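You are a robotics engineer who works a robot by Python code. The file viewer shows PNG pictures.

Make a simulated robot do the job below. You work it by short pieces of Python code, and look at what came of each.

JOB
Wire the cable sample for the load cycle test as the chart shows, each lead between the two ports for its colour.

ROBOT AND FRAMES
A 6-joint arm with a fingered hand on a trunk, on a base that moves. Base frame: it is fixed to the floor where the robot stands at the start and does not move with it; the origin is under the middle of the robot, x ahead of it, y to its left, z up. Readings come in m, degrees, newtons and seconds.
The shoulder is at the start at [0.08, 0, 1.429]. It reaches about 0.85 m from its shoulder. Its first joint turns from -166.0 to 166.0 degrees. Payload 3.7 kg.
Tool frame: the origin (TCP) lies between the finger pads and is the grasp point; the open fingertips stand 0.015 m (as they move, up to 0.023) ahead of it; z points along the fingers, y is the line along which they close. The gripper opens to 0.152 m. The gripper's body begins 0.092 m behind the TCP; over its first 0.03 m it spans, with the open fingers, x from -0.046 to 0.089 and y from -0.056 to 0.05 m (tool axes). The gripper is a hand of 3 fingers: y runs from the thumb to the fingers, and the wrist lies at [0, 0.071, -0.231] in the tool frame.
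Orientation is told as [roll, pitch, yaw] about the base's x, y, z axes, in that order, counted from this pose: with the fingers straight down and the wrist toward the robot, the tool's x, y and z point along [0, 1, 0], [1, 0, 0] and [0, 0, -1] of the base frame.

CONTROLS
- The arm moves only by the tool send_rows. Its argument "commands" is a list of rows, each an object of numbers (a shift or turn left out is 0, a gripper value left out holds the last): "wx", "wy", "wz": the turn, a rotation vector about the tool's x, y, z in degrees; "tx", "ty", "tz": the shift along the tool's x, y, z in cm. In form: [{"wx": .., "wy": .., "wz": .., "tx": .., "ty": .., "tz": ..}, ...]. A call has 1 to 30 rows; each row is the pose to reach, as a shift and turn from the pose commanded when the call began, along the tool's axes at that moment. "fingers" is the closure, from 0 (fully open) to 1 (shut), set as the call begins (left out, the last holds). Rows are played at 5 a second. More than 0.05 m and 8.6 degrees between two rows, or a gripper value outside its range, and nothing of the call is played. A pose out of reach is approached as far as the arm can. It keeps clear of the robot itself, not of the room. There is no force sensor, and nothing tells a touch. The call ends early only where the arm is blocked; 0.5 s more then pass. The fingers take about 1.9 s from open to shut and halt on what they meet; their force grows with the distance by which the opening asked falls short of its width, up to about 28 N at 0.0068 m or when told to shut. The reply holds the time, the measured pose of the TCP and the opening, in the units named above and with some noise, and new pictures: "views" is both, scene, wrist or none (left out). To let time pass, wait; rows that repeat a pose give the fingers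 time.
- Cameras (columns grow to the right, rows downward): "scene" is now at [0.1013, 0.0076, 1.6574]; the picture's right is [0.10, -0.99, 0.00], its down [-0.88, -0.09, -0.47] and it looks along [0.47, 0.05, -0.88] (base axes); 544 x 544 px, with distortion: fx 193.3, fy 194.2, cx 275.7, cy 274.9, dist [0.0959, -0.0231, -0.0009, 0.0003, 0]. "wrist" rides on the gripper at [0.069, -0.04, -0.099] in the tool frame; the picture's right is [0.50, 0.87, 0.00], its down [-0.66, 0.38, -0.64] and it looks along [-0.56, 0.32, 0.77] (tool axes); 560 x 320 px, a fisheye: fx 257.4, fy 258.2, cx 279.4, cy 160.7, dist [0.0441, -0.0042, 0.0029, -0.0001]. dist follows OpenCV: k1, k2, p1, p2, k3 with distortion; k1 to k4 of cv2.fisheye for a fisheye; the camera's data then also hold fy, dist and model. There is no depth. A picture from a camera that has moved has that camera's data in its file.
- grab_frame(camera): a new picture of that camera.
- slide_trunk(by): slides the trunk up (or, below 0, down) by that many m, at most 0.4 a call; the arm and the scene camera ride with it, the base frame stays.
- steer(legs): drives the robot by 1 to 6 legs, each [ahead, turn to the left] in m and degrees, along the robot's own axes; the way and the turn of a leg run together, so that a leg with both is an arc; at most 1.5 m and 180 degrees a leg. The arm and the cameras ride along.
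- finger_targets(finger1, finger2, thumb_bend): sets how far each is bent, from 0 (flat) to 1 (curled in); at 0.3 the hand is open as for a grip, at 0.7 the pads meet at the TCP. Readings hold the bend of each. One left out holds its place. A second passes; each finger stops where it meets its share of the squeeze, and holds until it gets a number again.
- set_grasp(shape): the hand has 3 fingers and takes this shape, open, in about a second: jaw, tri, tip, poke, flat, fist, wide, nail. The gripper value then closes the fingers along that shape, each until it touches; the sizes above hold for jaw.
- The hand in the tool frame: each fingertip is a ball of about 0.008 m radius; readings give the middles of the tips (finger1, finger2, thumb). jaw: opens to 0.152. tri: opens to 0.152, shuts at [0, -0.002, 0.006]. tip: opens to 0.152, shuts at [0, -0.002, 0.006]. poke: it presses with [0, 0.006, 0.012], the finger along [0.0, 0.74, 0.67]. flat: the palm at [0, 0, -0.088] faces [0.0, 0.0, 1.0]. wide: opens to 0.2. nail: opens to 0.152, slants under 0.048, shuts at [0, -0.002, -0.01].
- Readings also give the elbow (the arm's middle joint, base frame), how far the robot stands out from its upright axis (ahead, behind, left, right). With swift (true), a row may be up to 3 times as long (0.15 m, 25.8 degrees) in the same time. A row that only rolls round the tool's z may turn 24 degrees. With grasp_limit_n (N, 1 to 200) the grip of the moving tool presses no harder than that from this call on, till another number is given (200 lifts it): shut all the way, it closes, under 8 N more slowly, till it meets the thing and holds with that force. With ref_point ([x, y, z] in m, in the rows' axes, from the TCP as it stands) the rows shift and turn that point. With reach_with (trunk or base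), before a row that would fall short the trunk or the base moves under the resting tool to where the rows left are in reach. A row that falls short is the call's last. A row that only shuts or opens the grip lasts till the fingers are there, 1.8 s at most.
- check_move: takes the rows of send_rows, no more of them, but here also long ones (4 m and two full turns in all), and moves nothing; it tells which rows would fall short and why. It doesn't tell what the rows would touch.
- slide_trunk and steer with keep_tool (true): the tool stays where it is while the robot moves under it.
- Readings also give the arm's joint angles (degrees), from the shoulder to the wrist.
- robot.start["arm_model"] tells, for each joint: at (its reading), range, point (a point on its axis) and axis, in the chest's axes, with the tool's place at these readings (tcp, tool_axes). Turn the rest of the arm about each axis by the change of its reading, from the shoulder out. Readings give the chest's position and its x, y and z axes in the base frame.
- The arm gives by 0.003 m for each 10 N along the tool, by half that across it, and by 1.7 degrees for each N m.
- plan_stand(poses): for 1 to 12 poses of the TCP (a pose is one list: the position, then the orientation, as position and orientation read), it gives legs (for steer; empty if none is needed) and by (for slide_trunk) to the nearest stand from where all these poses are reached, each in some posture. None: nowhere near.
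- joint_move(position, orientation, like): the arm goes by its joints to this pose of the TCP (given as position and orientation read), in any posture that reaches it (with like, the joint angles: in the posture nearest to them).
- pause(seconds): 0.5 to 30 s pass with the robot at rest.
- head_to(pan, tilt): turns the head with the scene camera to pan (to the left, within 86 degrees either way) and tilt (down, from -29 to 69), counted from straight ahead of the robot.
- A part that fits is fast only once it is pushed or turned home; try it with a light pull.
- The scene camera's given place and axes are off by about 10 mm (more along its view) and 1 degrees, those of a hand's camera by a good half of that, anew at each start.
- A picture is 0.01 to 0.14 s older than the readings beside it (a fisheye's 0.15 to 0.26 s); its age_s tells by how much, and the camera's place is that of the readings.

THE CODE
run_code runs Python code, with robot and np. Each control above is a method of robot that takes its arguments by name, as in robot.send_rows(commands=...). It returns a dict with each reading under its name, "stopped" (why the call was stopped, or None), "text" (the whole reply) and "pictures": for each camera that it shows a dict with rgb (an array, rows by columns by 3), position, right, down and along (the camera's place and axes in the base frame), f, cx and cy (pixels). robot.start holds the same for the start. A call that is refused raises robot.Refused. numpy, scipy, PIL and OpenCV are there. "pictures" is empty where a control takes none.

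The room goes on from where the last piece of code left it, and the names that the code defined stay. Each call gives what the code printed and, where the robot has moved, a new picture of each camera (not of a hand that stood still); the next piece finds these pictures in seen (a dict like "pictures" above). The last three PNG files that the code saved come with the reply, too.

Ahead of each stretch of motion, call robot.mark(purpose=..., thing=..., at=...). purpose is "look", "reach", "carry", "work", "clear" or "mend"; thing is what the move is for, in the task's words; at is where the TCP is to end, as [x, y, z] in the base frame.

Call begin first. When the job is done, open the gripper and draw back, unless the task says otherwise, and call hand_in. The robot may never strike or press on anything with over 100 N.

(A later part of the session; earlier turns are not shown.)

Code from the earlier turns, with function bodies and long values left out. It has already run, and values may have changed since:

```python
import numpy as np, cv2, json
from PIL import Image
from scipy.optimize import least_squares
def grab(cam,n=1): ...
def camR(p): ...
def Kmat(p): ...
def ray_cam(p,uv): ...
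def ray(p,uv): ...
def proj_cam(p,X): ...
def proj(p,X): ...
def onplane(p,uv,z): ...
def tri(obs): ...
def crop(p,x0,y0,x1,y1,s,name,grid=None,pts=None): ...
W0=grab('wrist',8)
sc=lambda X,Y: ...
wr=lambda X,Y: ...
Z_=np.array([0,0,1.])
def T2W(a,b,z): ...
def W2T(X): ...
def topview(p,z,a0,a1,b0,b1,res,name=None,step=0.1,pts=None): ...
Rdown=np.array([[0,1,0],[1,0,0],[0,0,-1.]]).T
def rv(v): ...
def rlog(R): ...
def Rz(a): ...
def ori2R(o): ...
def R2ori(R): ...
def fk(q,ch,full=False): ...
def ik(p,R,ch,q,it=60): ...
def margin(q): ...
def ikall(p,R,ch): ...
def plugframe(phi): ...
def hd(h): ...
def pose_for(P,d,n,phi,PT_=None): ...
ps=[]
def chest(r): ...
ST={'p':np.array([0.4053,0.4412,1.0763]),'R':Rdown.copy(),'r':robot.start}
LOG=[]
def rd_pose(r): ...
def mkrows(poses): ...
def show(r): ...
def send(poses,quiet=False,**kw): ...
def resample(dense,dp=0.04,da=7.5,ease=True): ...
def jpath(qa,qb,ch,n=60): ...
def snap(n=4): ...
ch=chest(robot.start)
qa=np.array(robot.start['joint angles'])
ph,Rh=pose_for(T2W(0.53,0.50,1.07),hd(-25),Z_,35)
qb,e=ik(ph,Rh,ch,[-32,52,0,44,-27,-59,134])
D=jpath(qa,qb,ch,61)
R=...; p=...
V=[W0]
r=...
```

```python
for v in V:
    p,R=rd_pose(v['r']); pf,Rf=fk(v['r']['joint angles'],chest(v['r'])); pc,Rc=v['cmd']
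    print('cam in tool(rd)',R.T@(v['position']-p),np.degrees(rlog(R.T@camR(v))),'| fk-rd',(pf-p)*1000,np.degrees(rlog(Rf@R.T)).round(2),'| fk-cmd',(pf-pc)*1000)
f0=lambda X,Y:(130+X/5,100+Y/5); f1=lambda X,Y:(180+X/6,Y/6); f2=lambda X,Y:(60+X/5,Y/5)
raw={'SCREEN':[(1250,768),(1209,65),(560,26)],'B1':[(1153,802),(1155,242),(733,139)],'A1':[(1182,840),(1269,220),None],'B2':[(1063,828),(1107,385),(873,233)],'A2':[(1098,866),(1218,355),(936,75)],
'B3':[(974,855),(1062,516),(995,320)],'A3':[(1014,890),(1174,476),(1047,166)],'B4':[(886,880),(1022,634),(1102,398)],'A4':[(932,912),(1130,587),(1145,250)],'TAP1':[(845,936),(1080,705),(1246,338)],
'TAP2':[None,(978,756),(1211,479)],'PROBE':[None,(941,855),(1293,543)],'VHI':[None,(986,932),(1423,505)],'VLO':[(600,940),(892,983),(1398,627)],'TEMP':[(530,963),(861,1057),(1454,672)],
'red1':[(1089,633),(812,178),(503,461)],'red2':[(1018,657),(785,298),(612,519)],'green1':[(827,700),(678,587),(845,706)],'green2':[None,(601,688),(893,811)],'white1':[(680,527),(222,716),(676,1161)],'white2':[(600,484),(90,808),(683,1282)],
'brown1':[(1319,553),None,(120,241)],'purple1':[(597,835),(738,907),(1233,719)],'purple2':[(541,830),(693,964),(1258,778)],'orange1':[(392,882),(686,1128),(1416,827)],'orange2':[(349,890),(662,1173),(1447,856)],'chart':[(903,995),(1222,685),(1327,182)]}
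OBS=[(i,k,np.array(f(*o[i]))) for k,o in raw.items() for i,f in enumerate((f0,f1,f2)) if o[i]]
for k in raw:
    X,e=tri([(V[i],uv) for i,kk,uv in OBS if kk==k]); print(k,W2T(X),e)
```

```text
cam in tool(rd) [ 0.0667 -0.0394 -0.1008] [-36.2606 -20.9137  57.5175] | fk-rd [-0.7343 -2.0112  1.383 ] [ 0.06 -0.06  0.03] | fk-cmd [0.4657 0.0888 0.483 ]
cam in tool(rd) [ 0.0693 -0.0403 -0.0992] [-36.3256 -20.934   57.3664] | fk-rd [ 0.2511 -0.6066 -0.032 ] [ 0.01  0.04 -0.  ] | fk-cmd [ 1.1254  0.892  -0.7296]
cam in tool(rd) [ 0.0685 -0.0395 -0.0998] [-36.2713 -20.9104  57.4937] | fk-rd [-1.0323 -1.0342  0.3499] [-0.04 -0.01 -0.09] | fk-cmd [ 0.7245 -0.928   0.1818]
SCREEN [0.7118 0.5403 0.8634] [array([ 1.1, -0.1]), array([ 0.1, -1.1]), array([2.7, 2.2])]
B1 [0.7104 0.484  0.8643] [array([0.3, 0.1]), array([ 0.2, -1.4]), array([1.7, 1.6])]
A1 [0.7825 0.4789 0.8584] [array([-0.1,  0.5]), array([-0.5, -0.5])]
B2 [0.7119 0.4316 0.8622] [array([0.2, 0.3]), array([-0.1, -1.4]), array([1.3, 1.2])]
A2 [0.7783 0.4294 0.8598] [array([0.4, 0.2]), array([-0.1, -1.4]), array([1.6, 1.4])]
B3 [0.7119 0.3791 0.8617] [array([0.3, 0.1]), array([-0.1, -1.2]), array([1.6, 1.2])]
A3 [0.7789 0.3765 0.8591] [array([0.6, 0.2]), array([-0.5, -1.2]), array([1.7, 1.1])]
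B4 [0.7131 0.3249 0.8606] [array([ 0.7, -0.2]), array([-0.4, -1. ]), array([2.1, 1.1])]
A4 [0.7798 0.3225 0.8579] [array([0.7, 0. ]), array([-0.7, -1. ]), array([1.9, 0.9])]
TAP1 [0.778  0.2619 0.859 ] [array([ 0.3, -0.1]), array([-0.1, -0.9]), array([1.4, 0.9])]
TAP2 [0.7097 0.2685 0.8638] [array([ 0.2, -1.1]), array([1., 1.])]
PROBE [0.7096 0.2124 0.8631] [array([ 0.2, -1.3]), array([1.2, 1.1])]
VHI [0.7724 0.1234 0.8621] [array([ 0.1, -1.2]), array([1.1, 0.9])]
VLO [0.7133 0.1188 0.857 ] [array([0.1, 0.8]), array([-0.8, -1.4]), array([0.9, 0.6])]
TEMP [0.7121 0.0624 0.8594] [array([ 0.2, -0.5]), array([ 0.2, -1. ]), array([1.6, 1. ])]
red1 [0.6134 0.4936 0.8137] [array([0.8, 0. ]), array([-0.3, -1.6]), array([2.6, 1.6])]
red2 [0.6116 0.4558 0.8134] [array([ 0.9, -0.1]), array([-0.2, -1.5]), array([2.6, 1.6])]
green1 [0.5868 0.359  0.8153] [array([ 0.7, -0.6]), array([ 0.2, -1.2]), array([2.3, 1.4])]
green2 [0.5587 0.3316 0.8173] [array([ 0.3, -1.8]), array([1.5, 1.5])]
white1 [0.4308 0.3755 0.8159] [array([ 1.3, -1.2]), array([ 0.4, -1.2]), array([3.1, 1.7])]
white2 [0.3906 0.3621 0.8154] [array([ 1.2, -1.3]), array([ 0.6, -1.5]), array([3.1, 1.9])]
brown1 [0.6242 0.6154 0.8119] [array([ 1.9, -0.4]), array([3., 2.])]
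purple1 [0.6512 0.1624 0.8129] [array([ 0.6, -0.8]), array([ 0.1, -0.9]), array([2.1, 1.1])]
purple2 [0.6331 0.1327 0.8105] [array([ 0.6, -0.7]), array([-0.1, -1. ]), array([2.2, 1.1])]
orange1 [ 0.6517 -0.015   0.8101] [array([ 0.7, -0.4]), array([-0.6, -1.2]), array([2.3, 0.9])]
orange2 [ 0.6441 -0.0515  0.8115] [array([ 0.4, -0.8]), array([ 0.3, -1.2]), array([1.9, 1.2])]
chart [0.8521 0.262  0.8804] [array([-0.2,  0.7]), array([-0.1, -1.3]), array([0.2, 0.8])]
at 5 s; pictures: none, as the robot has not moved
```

```python
RC0=rv(np.radians([-36.285,-20.92,57.46])); TC0=np.array([0.069,-0.04,-0.099])
def toolpose(v):
    R=camR(v)@RC0.T; return v['position']-R@TC0,R
for v in V:
    p,R=toolpose(v); pf,Rf=fk(v['r']['joint angles'],chest(v['r'])); print(((p-pf)*1000).round(2),((p-v['cmd'][0])*1000).round(2),np.degrees(rlog(R@Rf.T)).round(2))
CAL={'x':np.zeros(6)}
def camof(v,x=None,dv=None,pose=None):
    x=CAL['x'] if x is None else x
    p,R=toolpose(v) if pose is None else pose
    if dv is not None: p=p+dv[:3]; R=rv(dv[3:])@R
    Rc=R@rv(x[3:])@RC0; o=dict(v); o['position']=p+R@(TC0+x[:3]); o['right'],o['down'],o['along']=Rc.T; return o
PORTN=['SCREEN','B1','B2','B3','B4','TAP2','PROBE','A1','A2','A3','A4','TAP1','VHI','VLO','TEMP','OUT+','OUT-','EARTH']
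def BA(V,OBS,sp=0.0005,sr=0.05,spx=0.35,extra=None):
    names=sorted({k for i,k,uv in OBS}); X0=np.array([tri([(camof(V[i]),uv) for i,kk,uv in OBS if kk==k])[0] for k in names]); idx={k:i for i,k in enumerate(names)}
    nv=len(V); pi=[idx[k] for k in names if k in PORTN]
    byv=[([idx[k] for i,k,uv in OBS if i==j],np.array([uv for i,k,uv in OBS if i==j])) for j in range(nv)]
    def res(z):
        x=z[:6]; dv=z[6:6+6*nv].reshape(nv,6); X=z[6+6*nv:].reshape(-1,3); r=[]
        for j in range(nv):
            if len(byv[j][0]): r.append(((proj(camof(V[j],x,dv[j]),X[byv[j][0]])-byv[j][1])/spx).ravel())
        r+= [x[:3]/0.005,x[3:]/np.radians(0.6),(dv[:,:3]/sp).ravel(),(dv[:,3:]/np.radians(sr)).ravel(),(X[pi,2]-X[pi,2].mean())/0.0003]
        if extra: r.append(extra(x))
        return np.concatenate(r)
    s=least_squares(res,np.r_[CAL['x'],np.zeros(6*nv),X0.ravel()],x_scale=0.001,loss='soft_l1',f_scale=2)
    z=s.x; C=np.linalg.inv(s.jac.T@s.jac); sd=np.sqrt(np.diag(C))
    print('rms px',np.sqrt(np.mean(s.fun[:2*len(OBS)]**2))*spx,'t mm',z[:3]*1000,'sd',sd[:3]*1000,'r deg',np.degrees(z[3:6]),np.degrees(sd[3:6]))
    dv=z[6:6+6*nv].reshape(nv,6); print(np.c_[dv[:,:3]*1000,np.degrees(dv[:,3:])].round(2))
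    return z[:6],dv,dict(zip(names,z[6+6*nv:].reshape(-1,3)))
x,dv,PTS=BA(V,OBS); CAL['x']=x
for k,X in PTS.items(): print(k,W2T(X))
def tipcirc(v,tips=None,rad=0.008):
    c=camof(v); p,R=toolpose(v); out=[]
    for t in (v['r']['fingertips'] if tips is None else tips):
        X=p+R@np.array(t); d=X-c['position']; d/=np.linalg.norm(d); e1=np.cross(d,[0.3,0.5,0.8]); e1/=np.linalg.norm(e1); e2=np.cross(d,e1)
        th=np.linspace(0,2*np.pi,12,endpoint=False); out.append(proj(c,X+rad*(np.outer(np.cos(th),e1)+np.outer(np.sin(th),e2))))
    return np.vstack(out)
crop(V[2],0,0,560,320,3,'a.png',20,tipcirc(V[2],[[0.073,0.042,0.006],[-0.073,0.042,0.006],[0,-0.0843,0.006]]))
```

```text
[ 1.27 -0.27  0.38] [ 1.73 -0.19  0.86] [-0.03  0.06 -0.08]
[-0.2   1.07  0.13] [ 0.93  1.97 -0.6 ] [-0.07  0.03  0.04]
[ 0.08  1.21 -0.05] [0.8  0.29 0.14] [ 0.05 -0.02  0.08]
rms px 0.3105698589847968 t mm [ 8.1314 -2.2898 -2.4464] sd [2.3168 1.5313 3.2592] r deg [-0.4788 -0.2013 -0.2784] [0.1959 0.0963 0.2289]
[[-0.04 -0.04  0.15 -0.03 -0.08 -0.08]
 [ 0.2   0.01 -0.25  0.11 -0.04 -0.02]
 [-0.15  0.03  0.1  -0.04  0.19  0.13]]
A1 [0.7776 0.4886 0.8683]
A2 [0.7782 0.4355 0.8682]
A3 [0.778  0.3834 0.8683]
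A4 [0.7776 0.3308 0.8682]
B1 [0.7144 0.4879 0.8683]
B2 [0.7143 0.4361 0.8683]
B3 [0.714  0.3839 0.8683]
B4 [0.7141 0.331  0.8683]
PROBE [0.714  0.2128 0.8683]
SCREEN [0.7147 0.5457 0.8682]
TAP1 [0.7775 0.2689 0.8683]
TAP2 [0.7144 0.2691 0.8683]
TEMP [0.7134 0.0681 0.8683]
VHI [0.7769 0.1235 0.8683]
VLO [0.7132 0.1265 0.8683]
brown1 [0.627  0.6206 0.8164]
chart [0.8501 0.2695 0.8909]
green1 [0.5893 0.3631 0.8204]
green2 [0.5621 0.3324 0.8206]
orange1 [ 0.6528 -0.0092  0.8194]
orange2 [ 0.6455 -0.046   0.8208]
purple1 [0.6528 0.1676 0.8207]
purple2 [0.6347 0.1379 0.8185]
red1 [0.616  0.4982 0.8183]
red2 [0.6141 0.4604 0.8183]
white1 [0.4327 0.379  0.8191]
white2 [0.3922 0.3651 0.8183]
at 5 s; pictures: a.png
```

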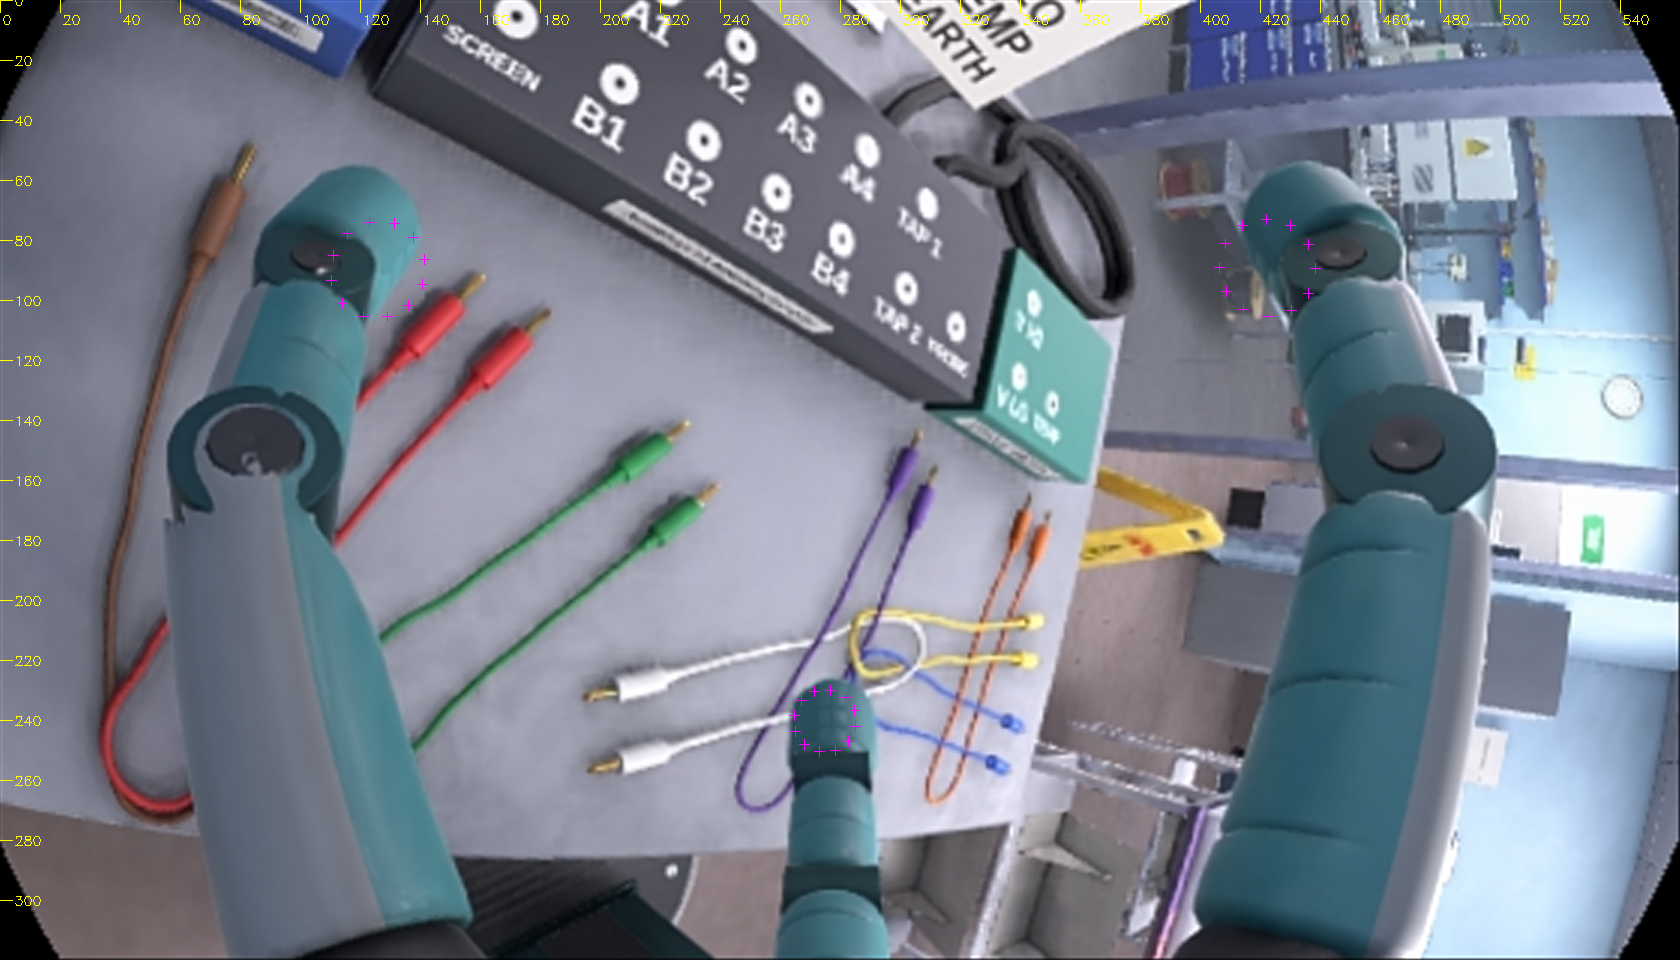

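```python
robot.mark(purpose='reach',thing='red lead, first plug',at=ST['p'].tolist())
r=robot.steer(legs=[[0,60.6],[0.41,0],[0,-88.6]],keep_tool=True); ST['r']=r; show(r); print(r['text'])
V.append(snap()); print(W2T(chest(r)[0]))
```

```text
t 34.8 stopped None tcp [0.5314 0.5014 1.0801] err mm [ 1.4  1.4 -0.5] rot [-0.1  0.2 -0. ] q [-20.7, 4.5, 0.0, 127.7, 4.2, -87.1, 90.1] w 0.1521 bend [0.3, 0.3, 0.3] chz 1.4285
time: 34.8
position: [0.7046, 0.1932, 1.0801]
orientation: [50.8, -24.3, -124.6]
grip_width: 0.1521
shape: jaw
bend: [0.3, 0.3, 0.3]
fingertips: [[0.0723, 0.0415, 0.0064], [-0.0733, 0.0418, 0.0058], [0.0003, -0.085, 0.006]]
joint angles: [-20.7, 4.5, 0.0, 127.7, 4.2, -87.1, 90.1]
elbow: [0.3392, 0.3191, 1.0896]
trunk travel left (down, up): [-0.79, 0.05]
robot x, y, heading: [0.2058, 0.3614, -28.1]
stands out: [0.582, 0.268, 0.304, 0.304]
chest position: [0.2063, 0.3662, 1.4285]
chest axes: [[0.8821, -0.471, 0.0], [0.471, 0.8821, 0.0], [0.0, 0.0, 1.0]]
head pan, tilt: [5.9, 61.8]
[0.0102 0.4202 1.4285]
at 35 s; pictures: scene, wrist
```

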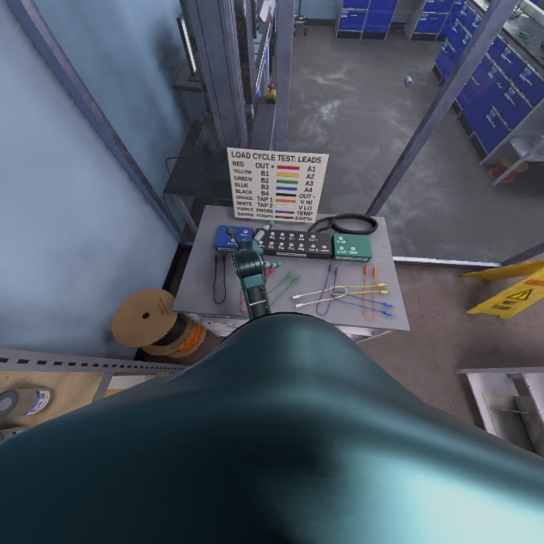

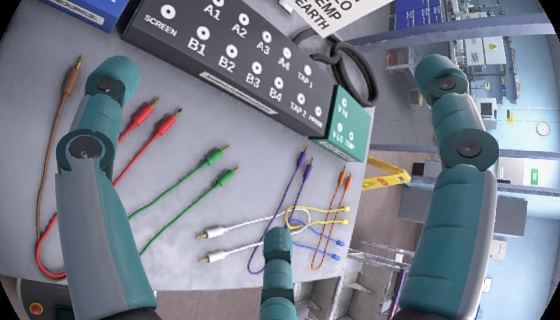

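```python
robot.mark(purpose='reach',thing='red lead, first plug',at=(ST['p']+[0,0,-0.185]).tolist())
for by in (-0.10,-0.085):
    r=robot.slide_trunk(by=by); ST['r']=r; ST['p']=ST['p']+[0,0,by]; show(r); V.append(snap())
Image.fromarray(np.vstack([cv2.resize(v['rgb'],None,fx=2.5,fy=2.5,interpolation=cv2.INTER_CUBIC) for v in V[-2:]])).save('a.png')
```

```text
t 36.6 stopped None tcp [0.5308 0.5019 0.9805] err mm [ 0.8  1.9 -0.1] rot [-0.1  0.2 -0. ] q [-20.6, 4.6, 0.0, 127.8, 4.3, -87.2, 90.1] w 0.1521 bend [0.3, 0.3, 0.3] chz 1.3287
t 38.2 stopped None tcp [0.5311 0.5019 0.8955] err mm [ 1.   1.9 -0.1] rot [-0.1  0.2 -0. ] q [-20.7, 4.5, 0.0, 127.8, 4.2, -87.2, 90.1] w 0.1521 bend [0.3, 0.3, 0.3] chz 1.2452
at 38 s; pictures: scene, wrist, a.png
```

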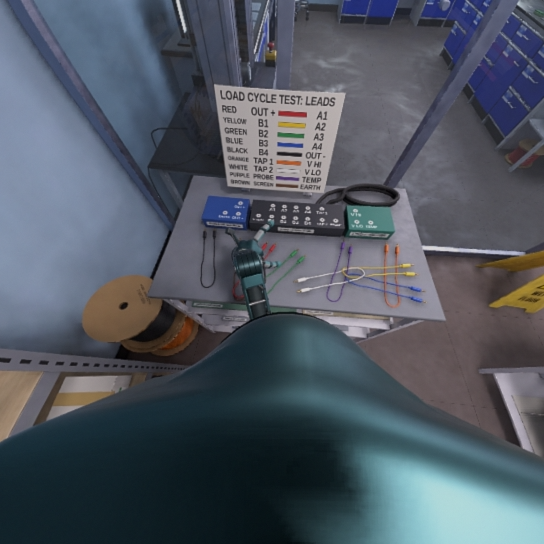

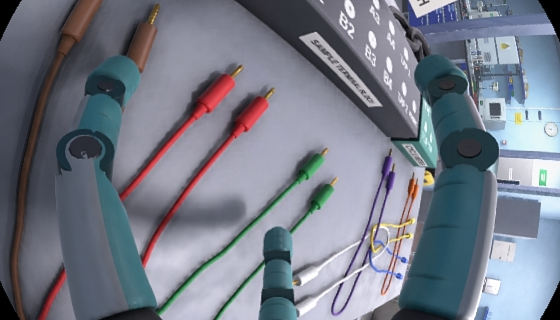

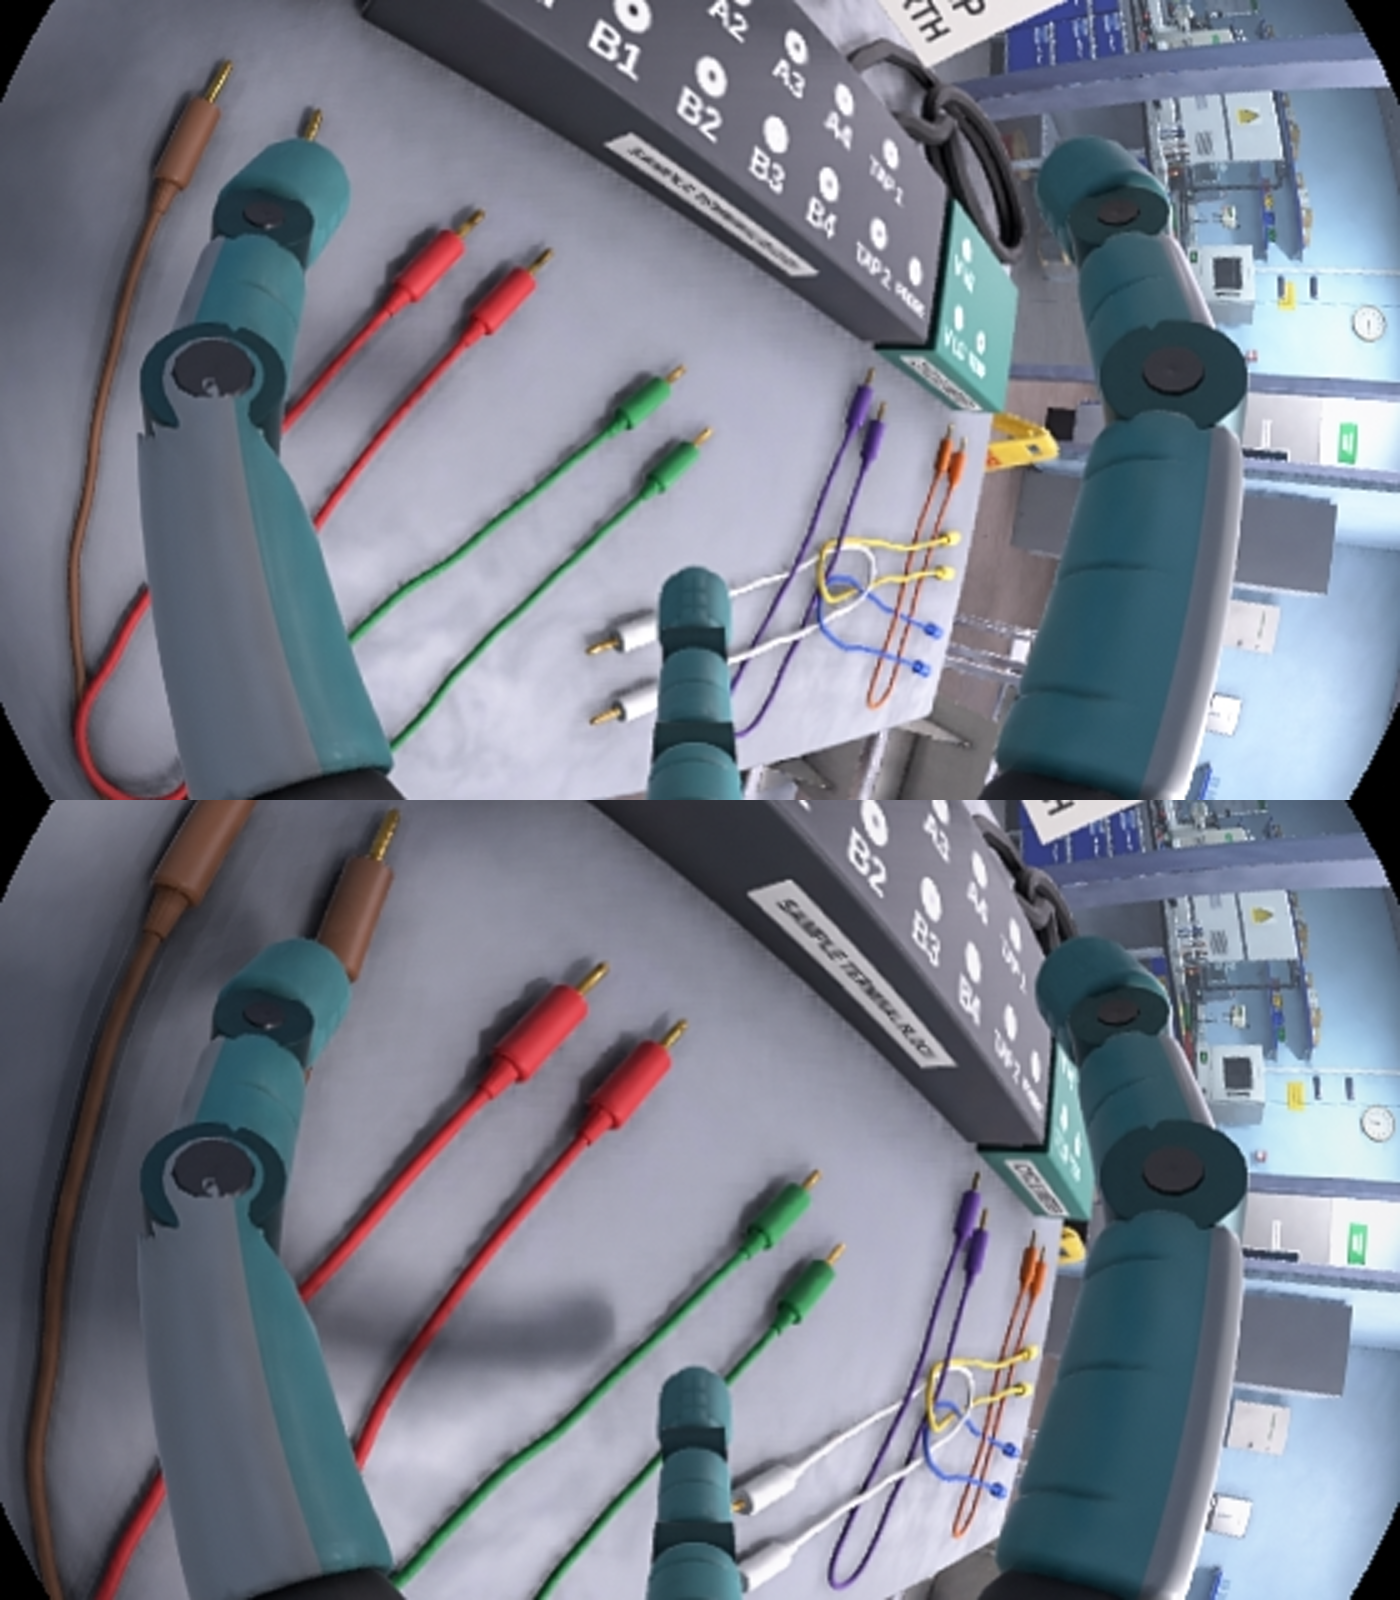

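```python
crop(V[3],60,0,380,280,5,'a.png',10); crop(V[4],70,0,400,300,5,'b.png',10); crop(V[5],130,0,430,300,5,'c.png',10)
```

```text
at 38 s; pictures: a.png, b.png, c.png
```

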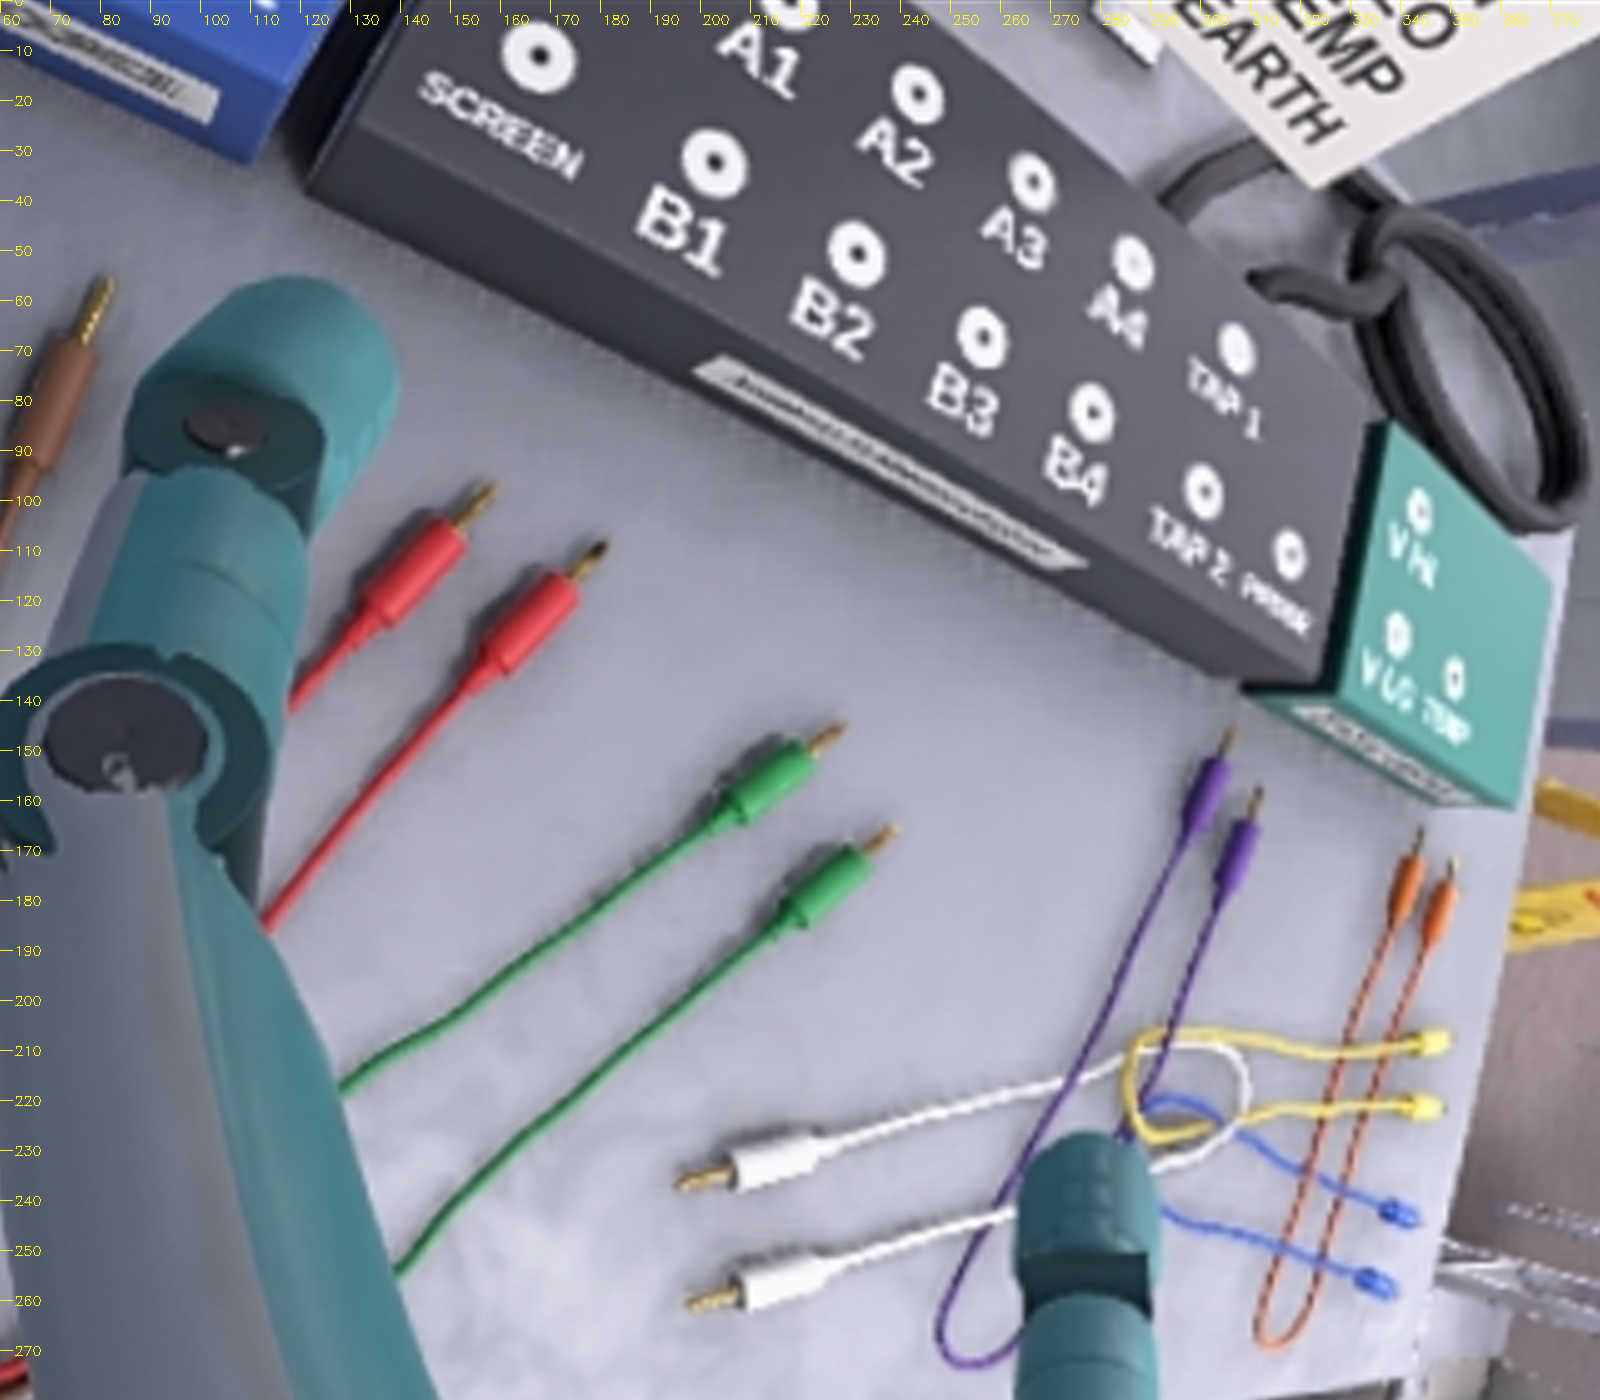

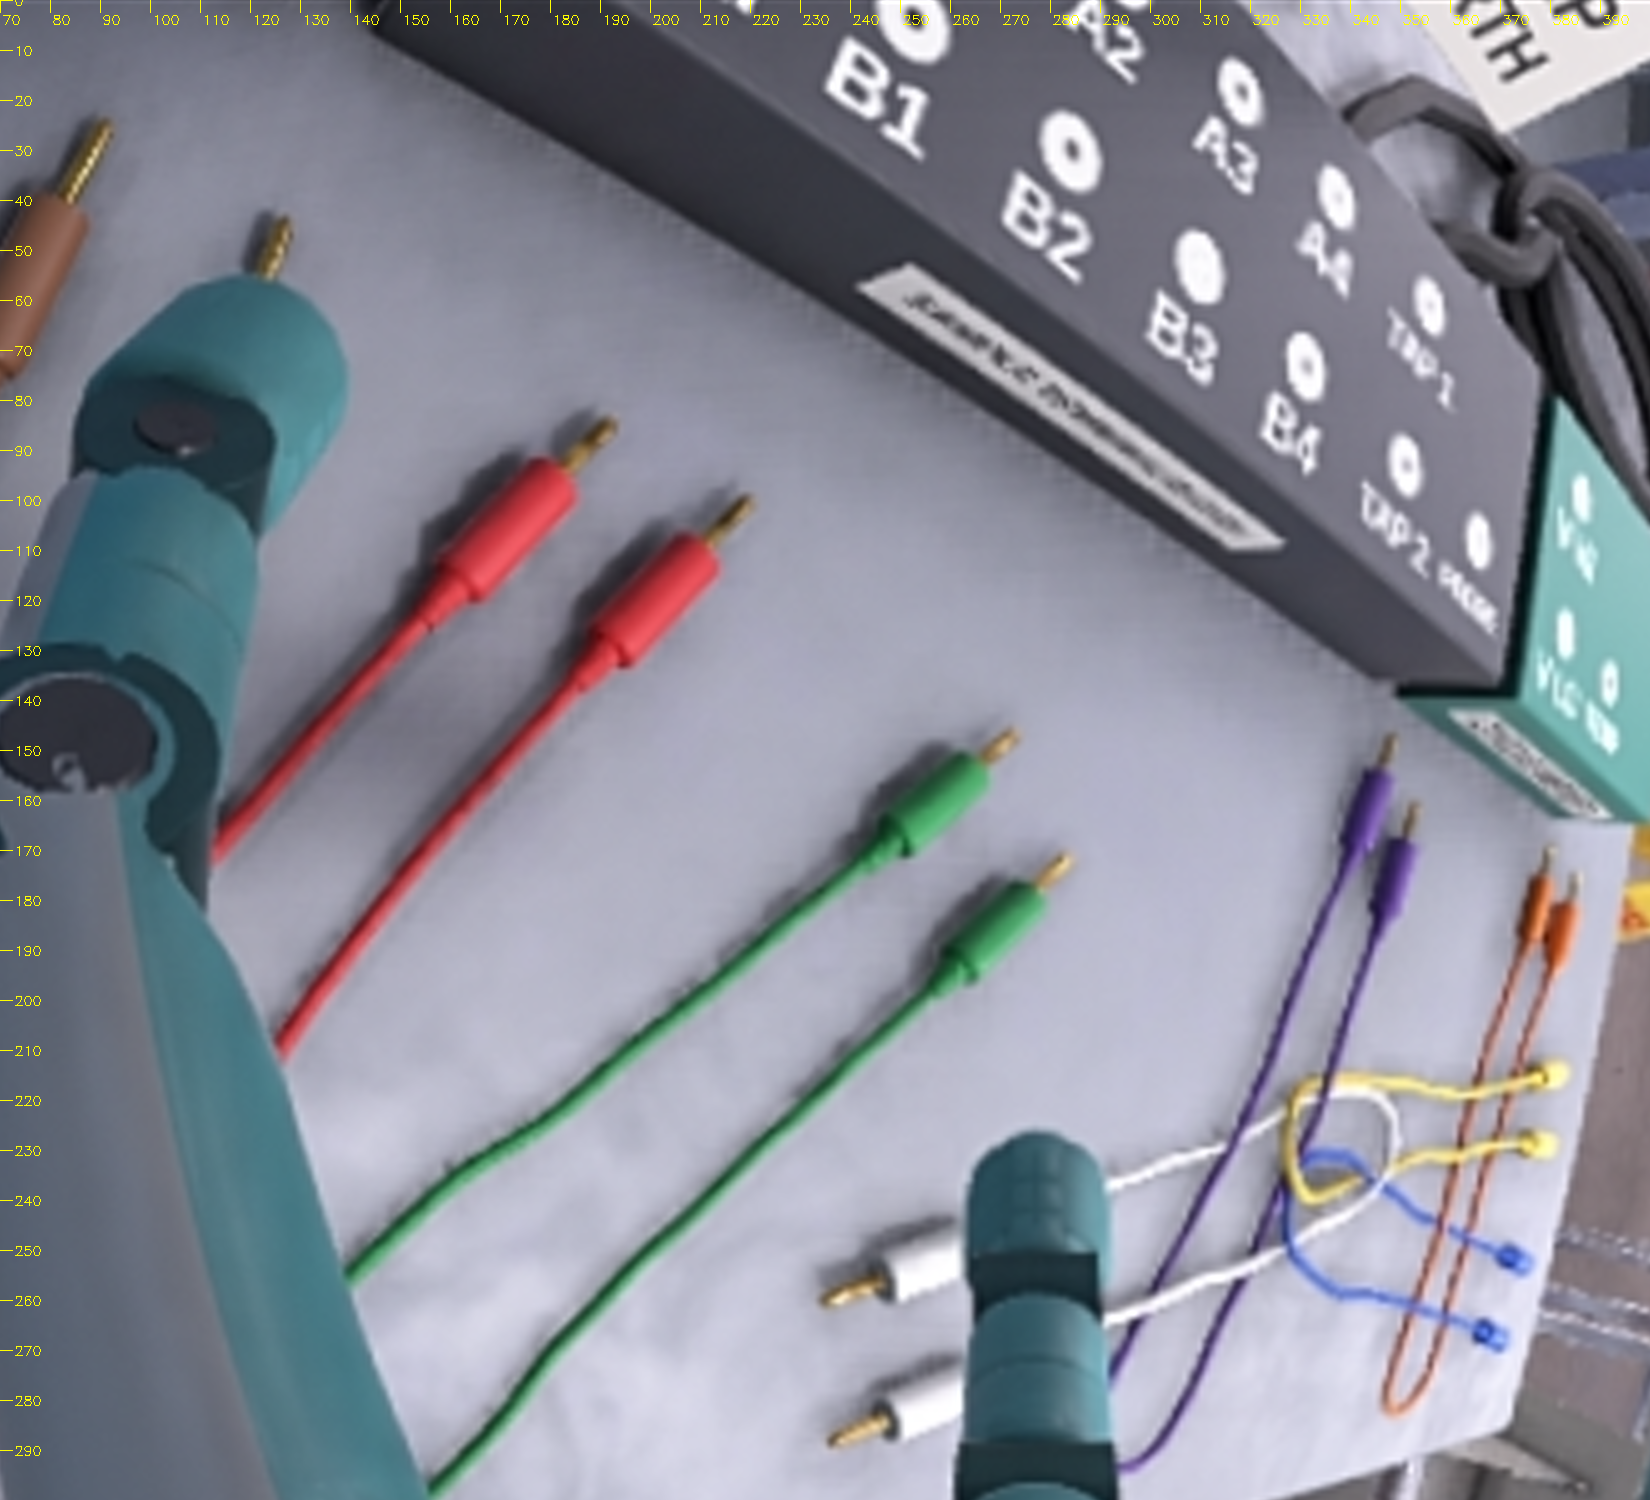

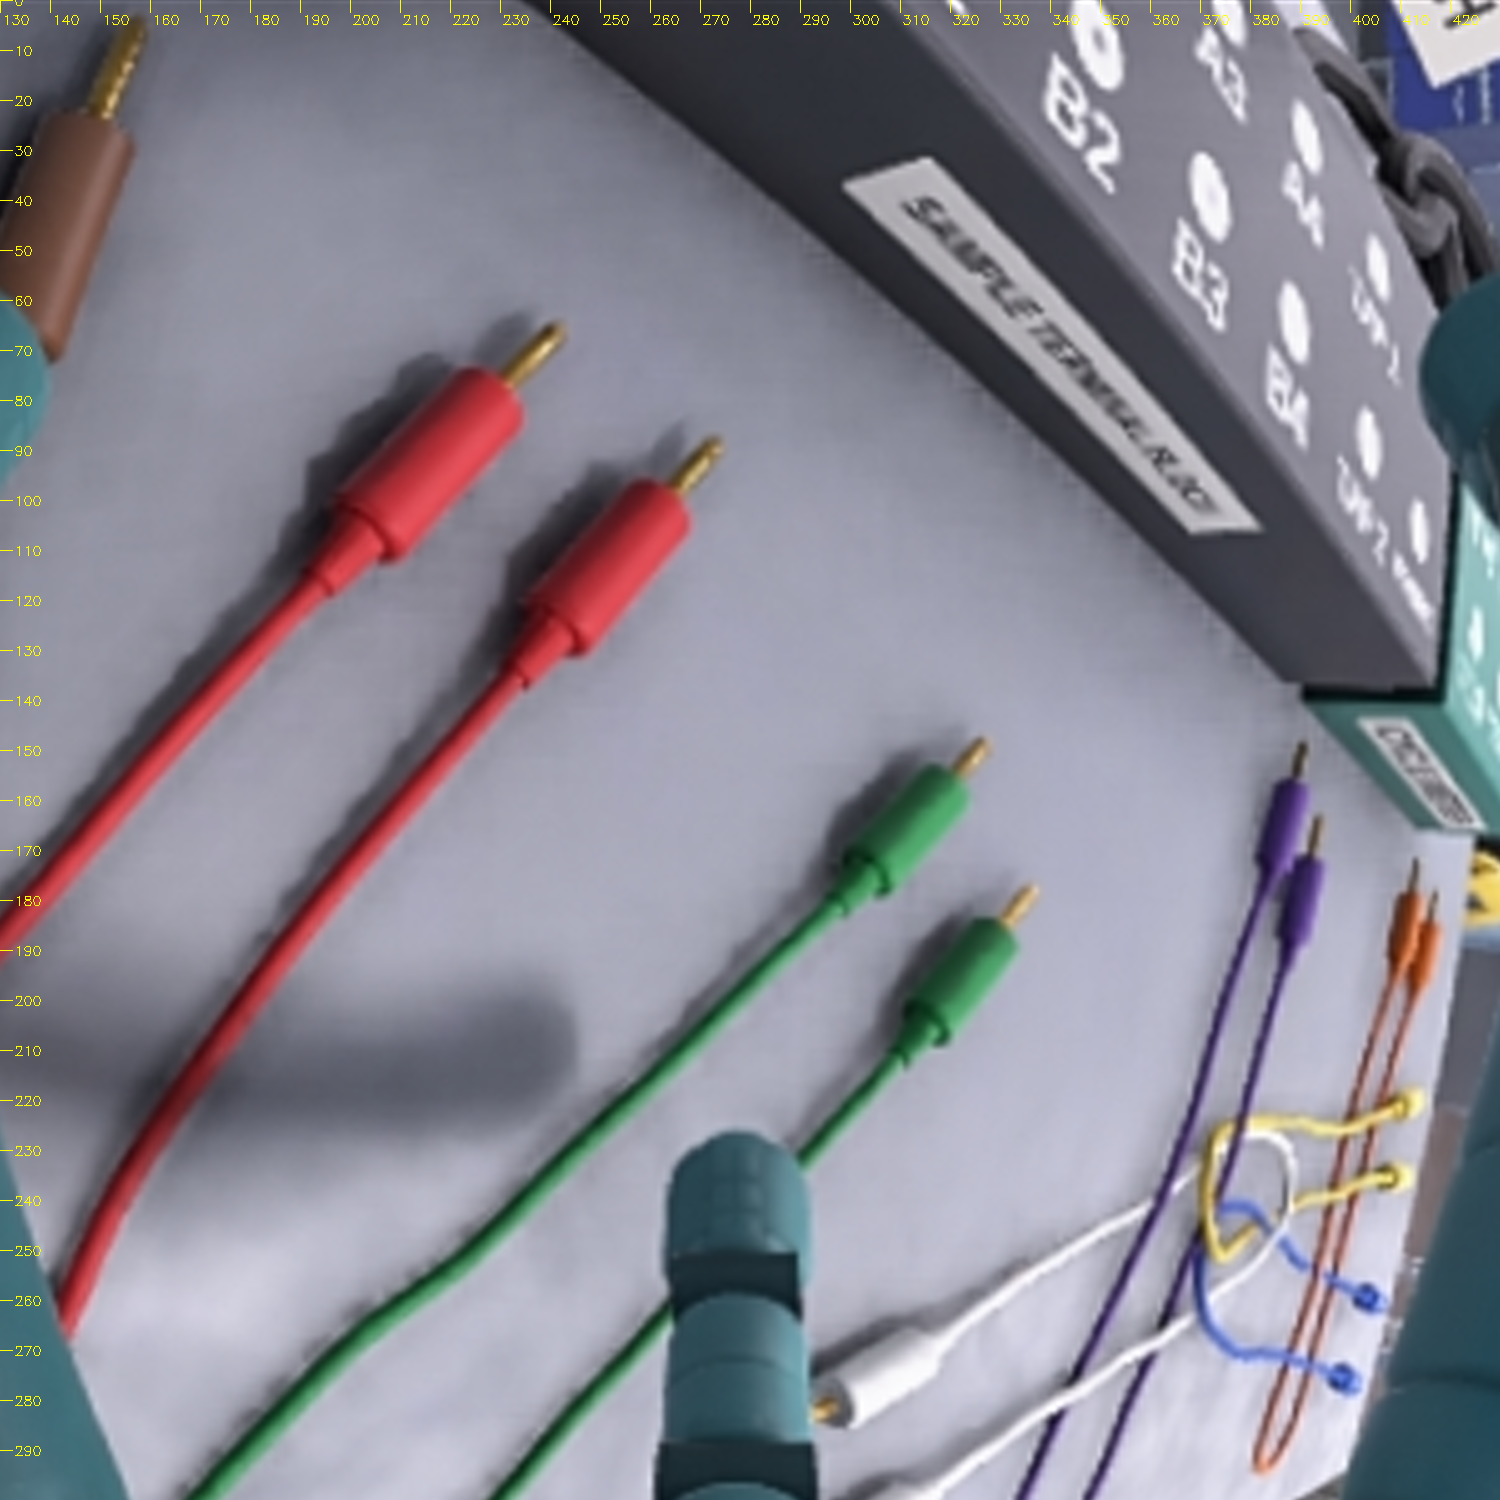

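```python
more={3:(60,{'SCREEN':(539,57),'B1':(714,163),'B2':(857,254),'A2':(918,94),'B3':(982,337),'A3':(1032,181),'B4':(1092,412),'A4':(1133,262),'TAP1':(1237,348),'TAP2':(1204,491),'PROBE':(1290,555),'VHI':(1419,511),'VLO':(1398,634),'TEMP':(1455,679),'red1':(493,488),'red2':(605,544),'green1':(840,727),'green2':(894,828),'white1':(680,1185),'white2':(689,1305),'brown1':(109,281),'purple1':(1232,731),'purple2':(1260,790),'orange1':(1421,832),'orange2':(1455,860),'chart':(1315,190)}),
4:(70,{'B1':(913,17),'B2':(1071,151),'A3':(1241,92),'B3':(1200,267),'A4':(1336,198),'B4':(1305,366),'TAP1':(1429,306),'TAP2':(1405,465),'PROBE':(1478,541),'VHI':(1582,497),'VLO':(1566,633),'TEMP':(1610,681),'red1':(610,423),'red2':(747,499),'green1':(1014,735),'green2':(1069,857),'white1':(825,1301),'white2':(832,1442),'brown1':(105,124),'purple1':(1392,738),'purple2':(1415,805),'orange1':(1551,848),'orange2':(1577,875),'chart':(1503,132)}),
5:(130,{'B2':(1097,42),'B3':(1210,197),'A4':(1307,138),'B4':(1294,323),'TAP1':(1379,268),'TAP2':(1370,443),'PROBE':(1420,533),'VLO':(1477,632),'red1':(559,328),'red2':(717,442),'green1':(985,742),'green2':(1033,890),'purple1':(1304,745),'purple2':(1319,818),'orange1':(1417,862),'orange2':(1435,893),'chart':(1437,88)})}
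OBS=[o for o in OBS if o[0]<3]
for i,(x0,dd) in more.items(): OBS+=[(i,k,np.array([x0+X/5,Y/5])) for k,(X,Y) in dd.items()]
def BA(V,OBS,sp=0.0006,sr=0.06,spx=0.35,extra=None,old=3,verbose=True):
    names=sorted({k for i,k,uv in OBS}); idx={k:i for i,k in enumerate(names)}
    X0=np.array([PTS[k] if k in PTS else tri([(camof(V[i]),uv) for i,kk,uv in OBS if kk==k])[0] for k in names])
    nv=len(V); pi=[idx[k] for k in names if k in PORTN]; TP=[toolpose(v) for v in V]
    byv=[([idx[k] for i,k,uv in OBS if i==j],np.array([uv for i,k,uv in OBS if i==j])) for j in range(nv)]
    def res(z):
        x=z[:6]; g=z[6:9]; dv=z[9:9+6*nv].reshape(nv,6); X=z[9+6*nv:].reshape(-1,3); r=[]; Rm=rv(x[3:])@RC0
        for j in range(nv):
            p,R=TP[j]; p=p+dv[j,:3]; R=rv(dv[j,3:])@R
            if j<old: G=rv([0,0,g[2]]); p=G@p+[g[0],g[1],0]; R=G@R
            if len(byv[j][0]): r.append(((proj_cam(V[j],(X[byv[j][0]]-p-R@(TC0+x[:3]))@(R@Rm))-byv[j][1])/spx).ravel())
        r+= [x[:3]/0.0035,x[3:]/np.radians(0.5),(dv[:,:3]/sp).ravel(),(dv[:,3:]/np.radians(sr)).ravel(),(X[pi,2]-X[pi,2].mean())/0.0002]
        if extra: r.append(extra(x))
        return np.concatenate(r)
    s=least_squares(res,np.r_[CAL['x'],np.zeros(3+6*nv),X0.ravel()],x_scale=0.001,loss='soft_l1',f_scale=2)
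    z=s.x; C=np.linalg.inv(s.jac.T@s.jac); sd=np.sqrt(np.diag(C))
    print('rms px',np.sqrt(np.mean(s.fun[:2*len(OBS)]**2))*spx,'t mm',z[:3]*1000,'sd',sd[:3]*1000,'r deg',np.degrees(z[3:6]),np.degrees(sd[3:6]),'g',z[6:9])
    dv=z[9:9+6*nv].reshape(nv,6)
    if verbose: print(np.c_[dv[:,:3]*1000,np.degrees(dv[:,3:])].round(2))
    return z[:6],dv,dict(zip(names,z[9+6*nv:].reshape(-1,3)))
x,dv,PTS=BA(V,OBS); CAL['x']=x
for k,X in PTS.items(): print(k,W2T(X))
crop(V[5],0,0,560,320,3,'a.png',20,tipcirc(V[5],[[0.073,0.042,0.006],[-0.073,0.042,0.006],[0,-0.0843,0.006]]))
```

```text
rms px 0.2589992830195312 t mm [ 0.7418  1.5936 -2.9118] sd [1.6417 1.1264 2.7066] r deg [-0.1559 -0.2102 -0.3004] [0.1563 0.074  0.1941] g [-0.0031 -0.0035  0.0082]
[[-0.02 -0.31 -0.13 -0.02 -0.05 -0.07]
 [ 0.35  0.02 -0.34  0.04  0.03  0.03]
 [-0.32  0.29  0.38 -0.25  0.88  0.03]
 [-0.13 -0.28  1.12  0.03 -0.06 -0.06]
 [ 0.31 -0.68 -0.72  0.05 -0.03  0.02]
 [-0.18  1.24 -0.1   0.   -0.01  0.04]]
A1 [0.7533 0.4896 0.8764]
A2 [0.7536 0.4389 0.8764]
A3 [0.7542 0.3889 0.8764]
A4 [0.7546 0.3386 0.8764]
B1 [0.6927 0.4885 0.8765]
B2 [0.6931 0.4383 0.8764]
B3 [0.6936 0.3882 0.8764]
B4 [0.6944 0.3376 0.8764]
PROBE [0.6954 0.2225 0.8765]
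SCREEN [0.6919 0.5437 0.8764]
TAP1 [0.7555 0.2785 0.8764]
TAP2 [0.6952 0.2775 0.8765]
TEMP [0.6977 0.0817 0.8764]
VHI [0.757  0.1383 0.8764]
VLO [0.697  0.1378 0.8765]
brown1 [0.6077 0.6139 0.8254]
chart [0.8299 0.2755 0.8941]
green1 [0.5746 0.3655 0.8295]
green2 [0.5493 0.3346 0.8299]
orange1 [0.6404 0.0042 0.8287]
orange2 [ 0.6353 -0.0343  0.8296]
purple1 [0.6378 0.1768 0.8296]
purple2 [0.62   0.1484 0.8287]
red1 [0.5989 0.4968 0.8282]
red2 [0.5976 0.4601 0.8283]
white1 [0.4228 0.3794 0.8295]
white2 [0.3837 0.3657 0.8291]
at 38 s; pictures: a.png
```

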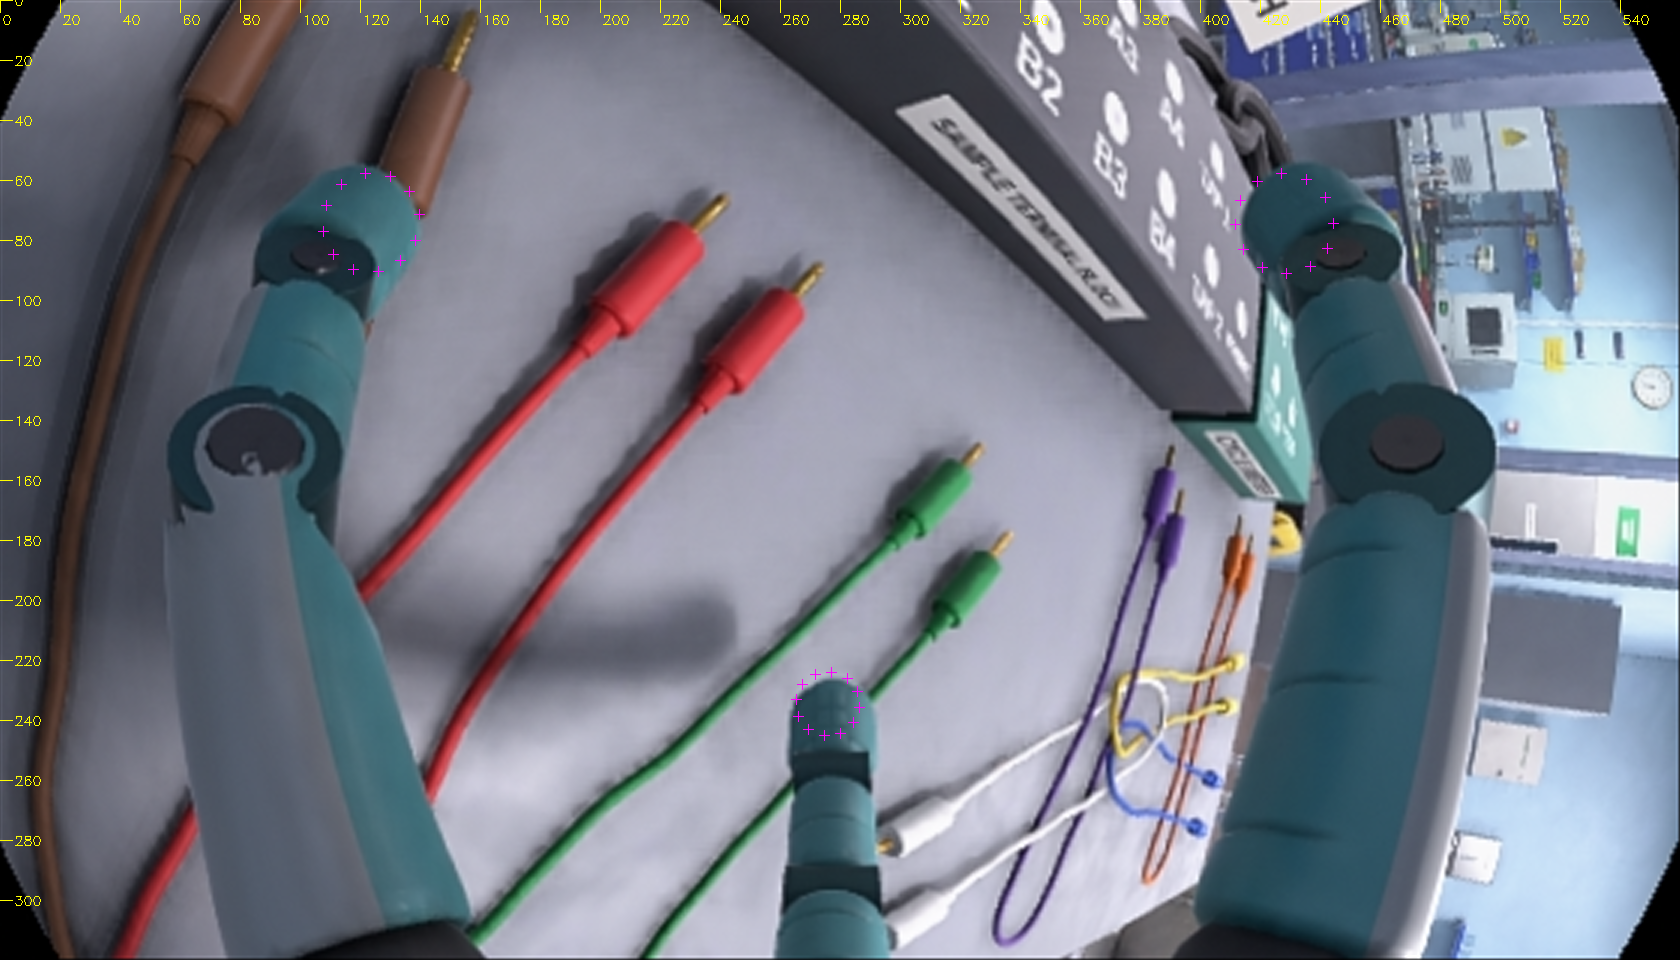

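```python
for seg in (D[:31],D[30:]):
    rs=resample(seg); print(len(rs),'last step rot',np.degrees(rlog(rs[-1][1]@rs[-2][1].T)),'mm',(rs[-1][0]-rs[-2][0])*1000)
print([v['age_s'] for v in V])
for v in V:
    p,R=toolpose(v); pf,Rf=fk(v['r']['joint angles'],chest(v['r'])); pr,Rr=rd_pose(v['r']); print(((p-pf)*1000).round(2),((p-pr)*1000).round(2),np.degrees(rlog(R@Rf.T)).round(2),np.degrees(rlog(R@Rr.T)).round(2))
print(V[5]['rd'])
import os; print(os.listdir('.'))
```

```text
10 last step rot [-0.0689 -2.2799 -2.9689] mm [ 8.6126 -8.0191  0.6283]
9 last step rot [ 1.1317 -2.8389 -1.9084] mm [ 6.2455 -7.3917  3.3659]
[0.23, 0.228, 0.237, 0.253, 0.255, 0.254]
[ 1.27 -0.27  0.38] [ 0.53 -2.29  1.76] [-0.03  0.06 -0.08] [ 0.03  0.   -0.05]
[-0.2   1.07  0.13] [0.05 0.47 0.1 ] [-0.07  0.03  0.04] [-0.06  0.07  0.04]
[ 0.08  1.21 -0.05] [-0.95  0.18  0.3 ] [ 0.05 -0.02  0.08] [ 0.   -0.03 -0.01]
[ 0.23 -2.    1.39] [-0.68 -0.39  0.81] [0.   0.05 0.05] [ 0.03 -0.11  0.07]
[0.34 1.01 0.87] [-0.29  1.1   1.15] [-0.01  0.15 -0.04] [ 0.07 -0.12 -0.01]
[ 1.12  0.37 -0.76] [-0.28 -0.03  0.4 ] [ 0.1   0.14 -0.03] [ 0.12 -0.03  0.02]
{'stopped': None, 'taken': ''}
['now.json', '.link', '.new', 'a.png', '.mark', 'c.png', '.shown', 'printed.txt', 'pics', 'b.png']
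at 38 s; pictures: none, as the robot has not moved
```

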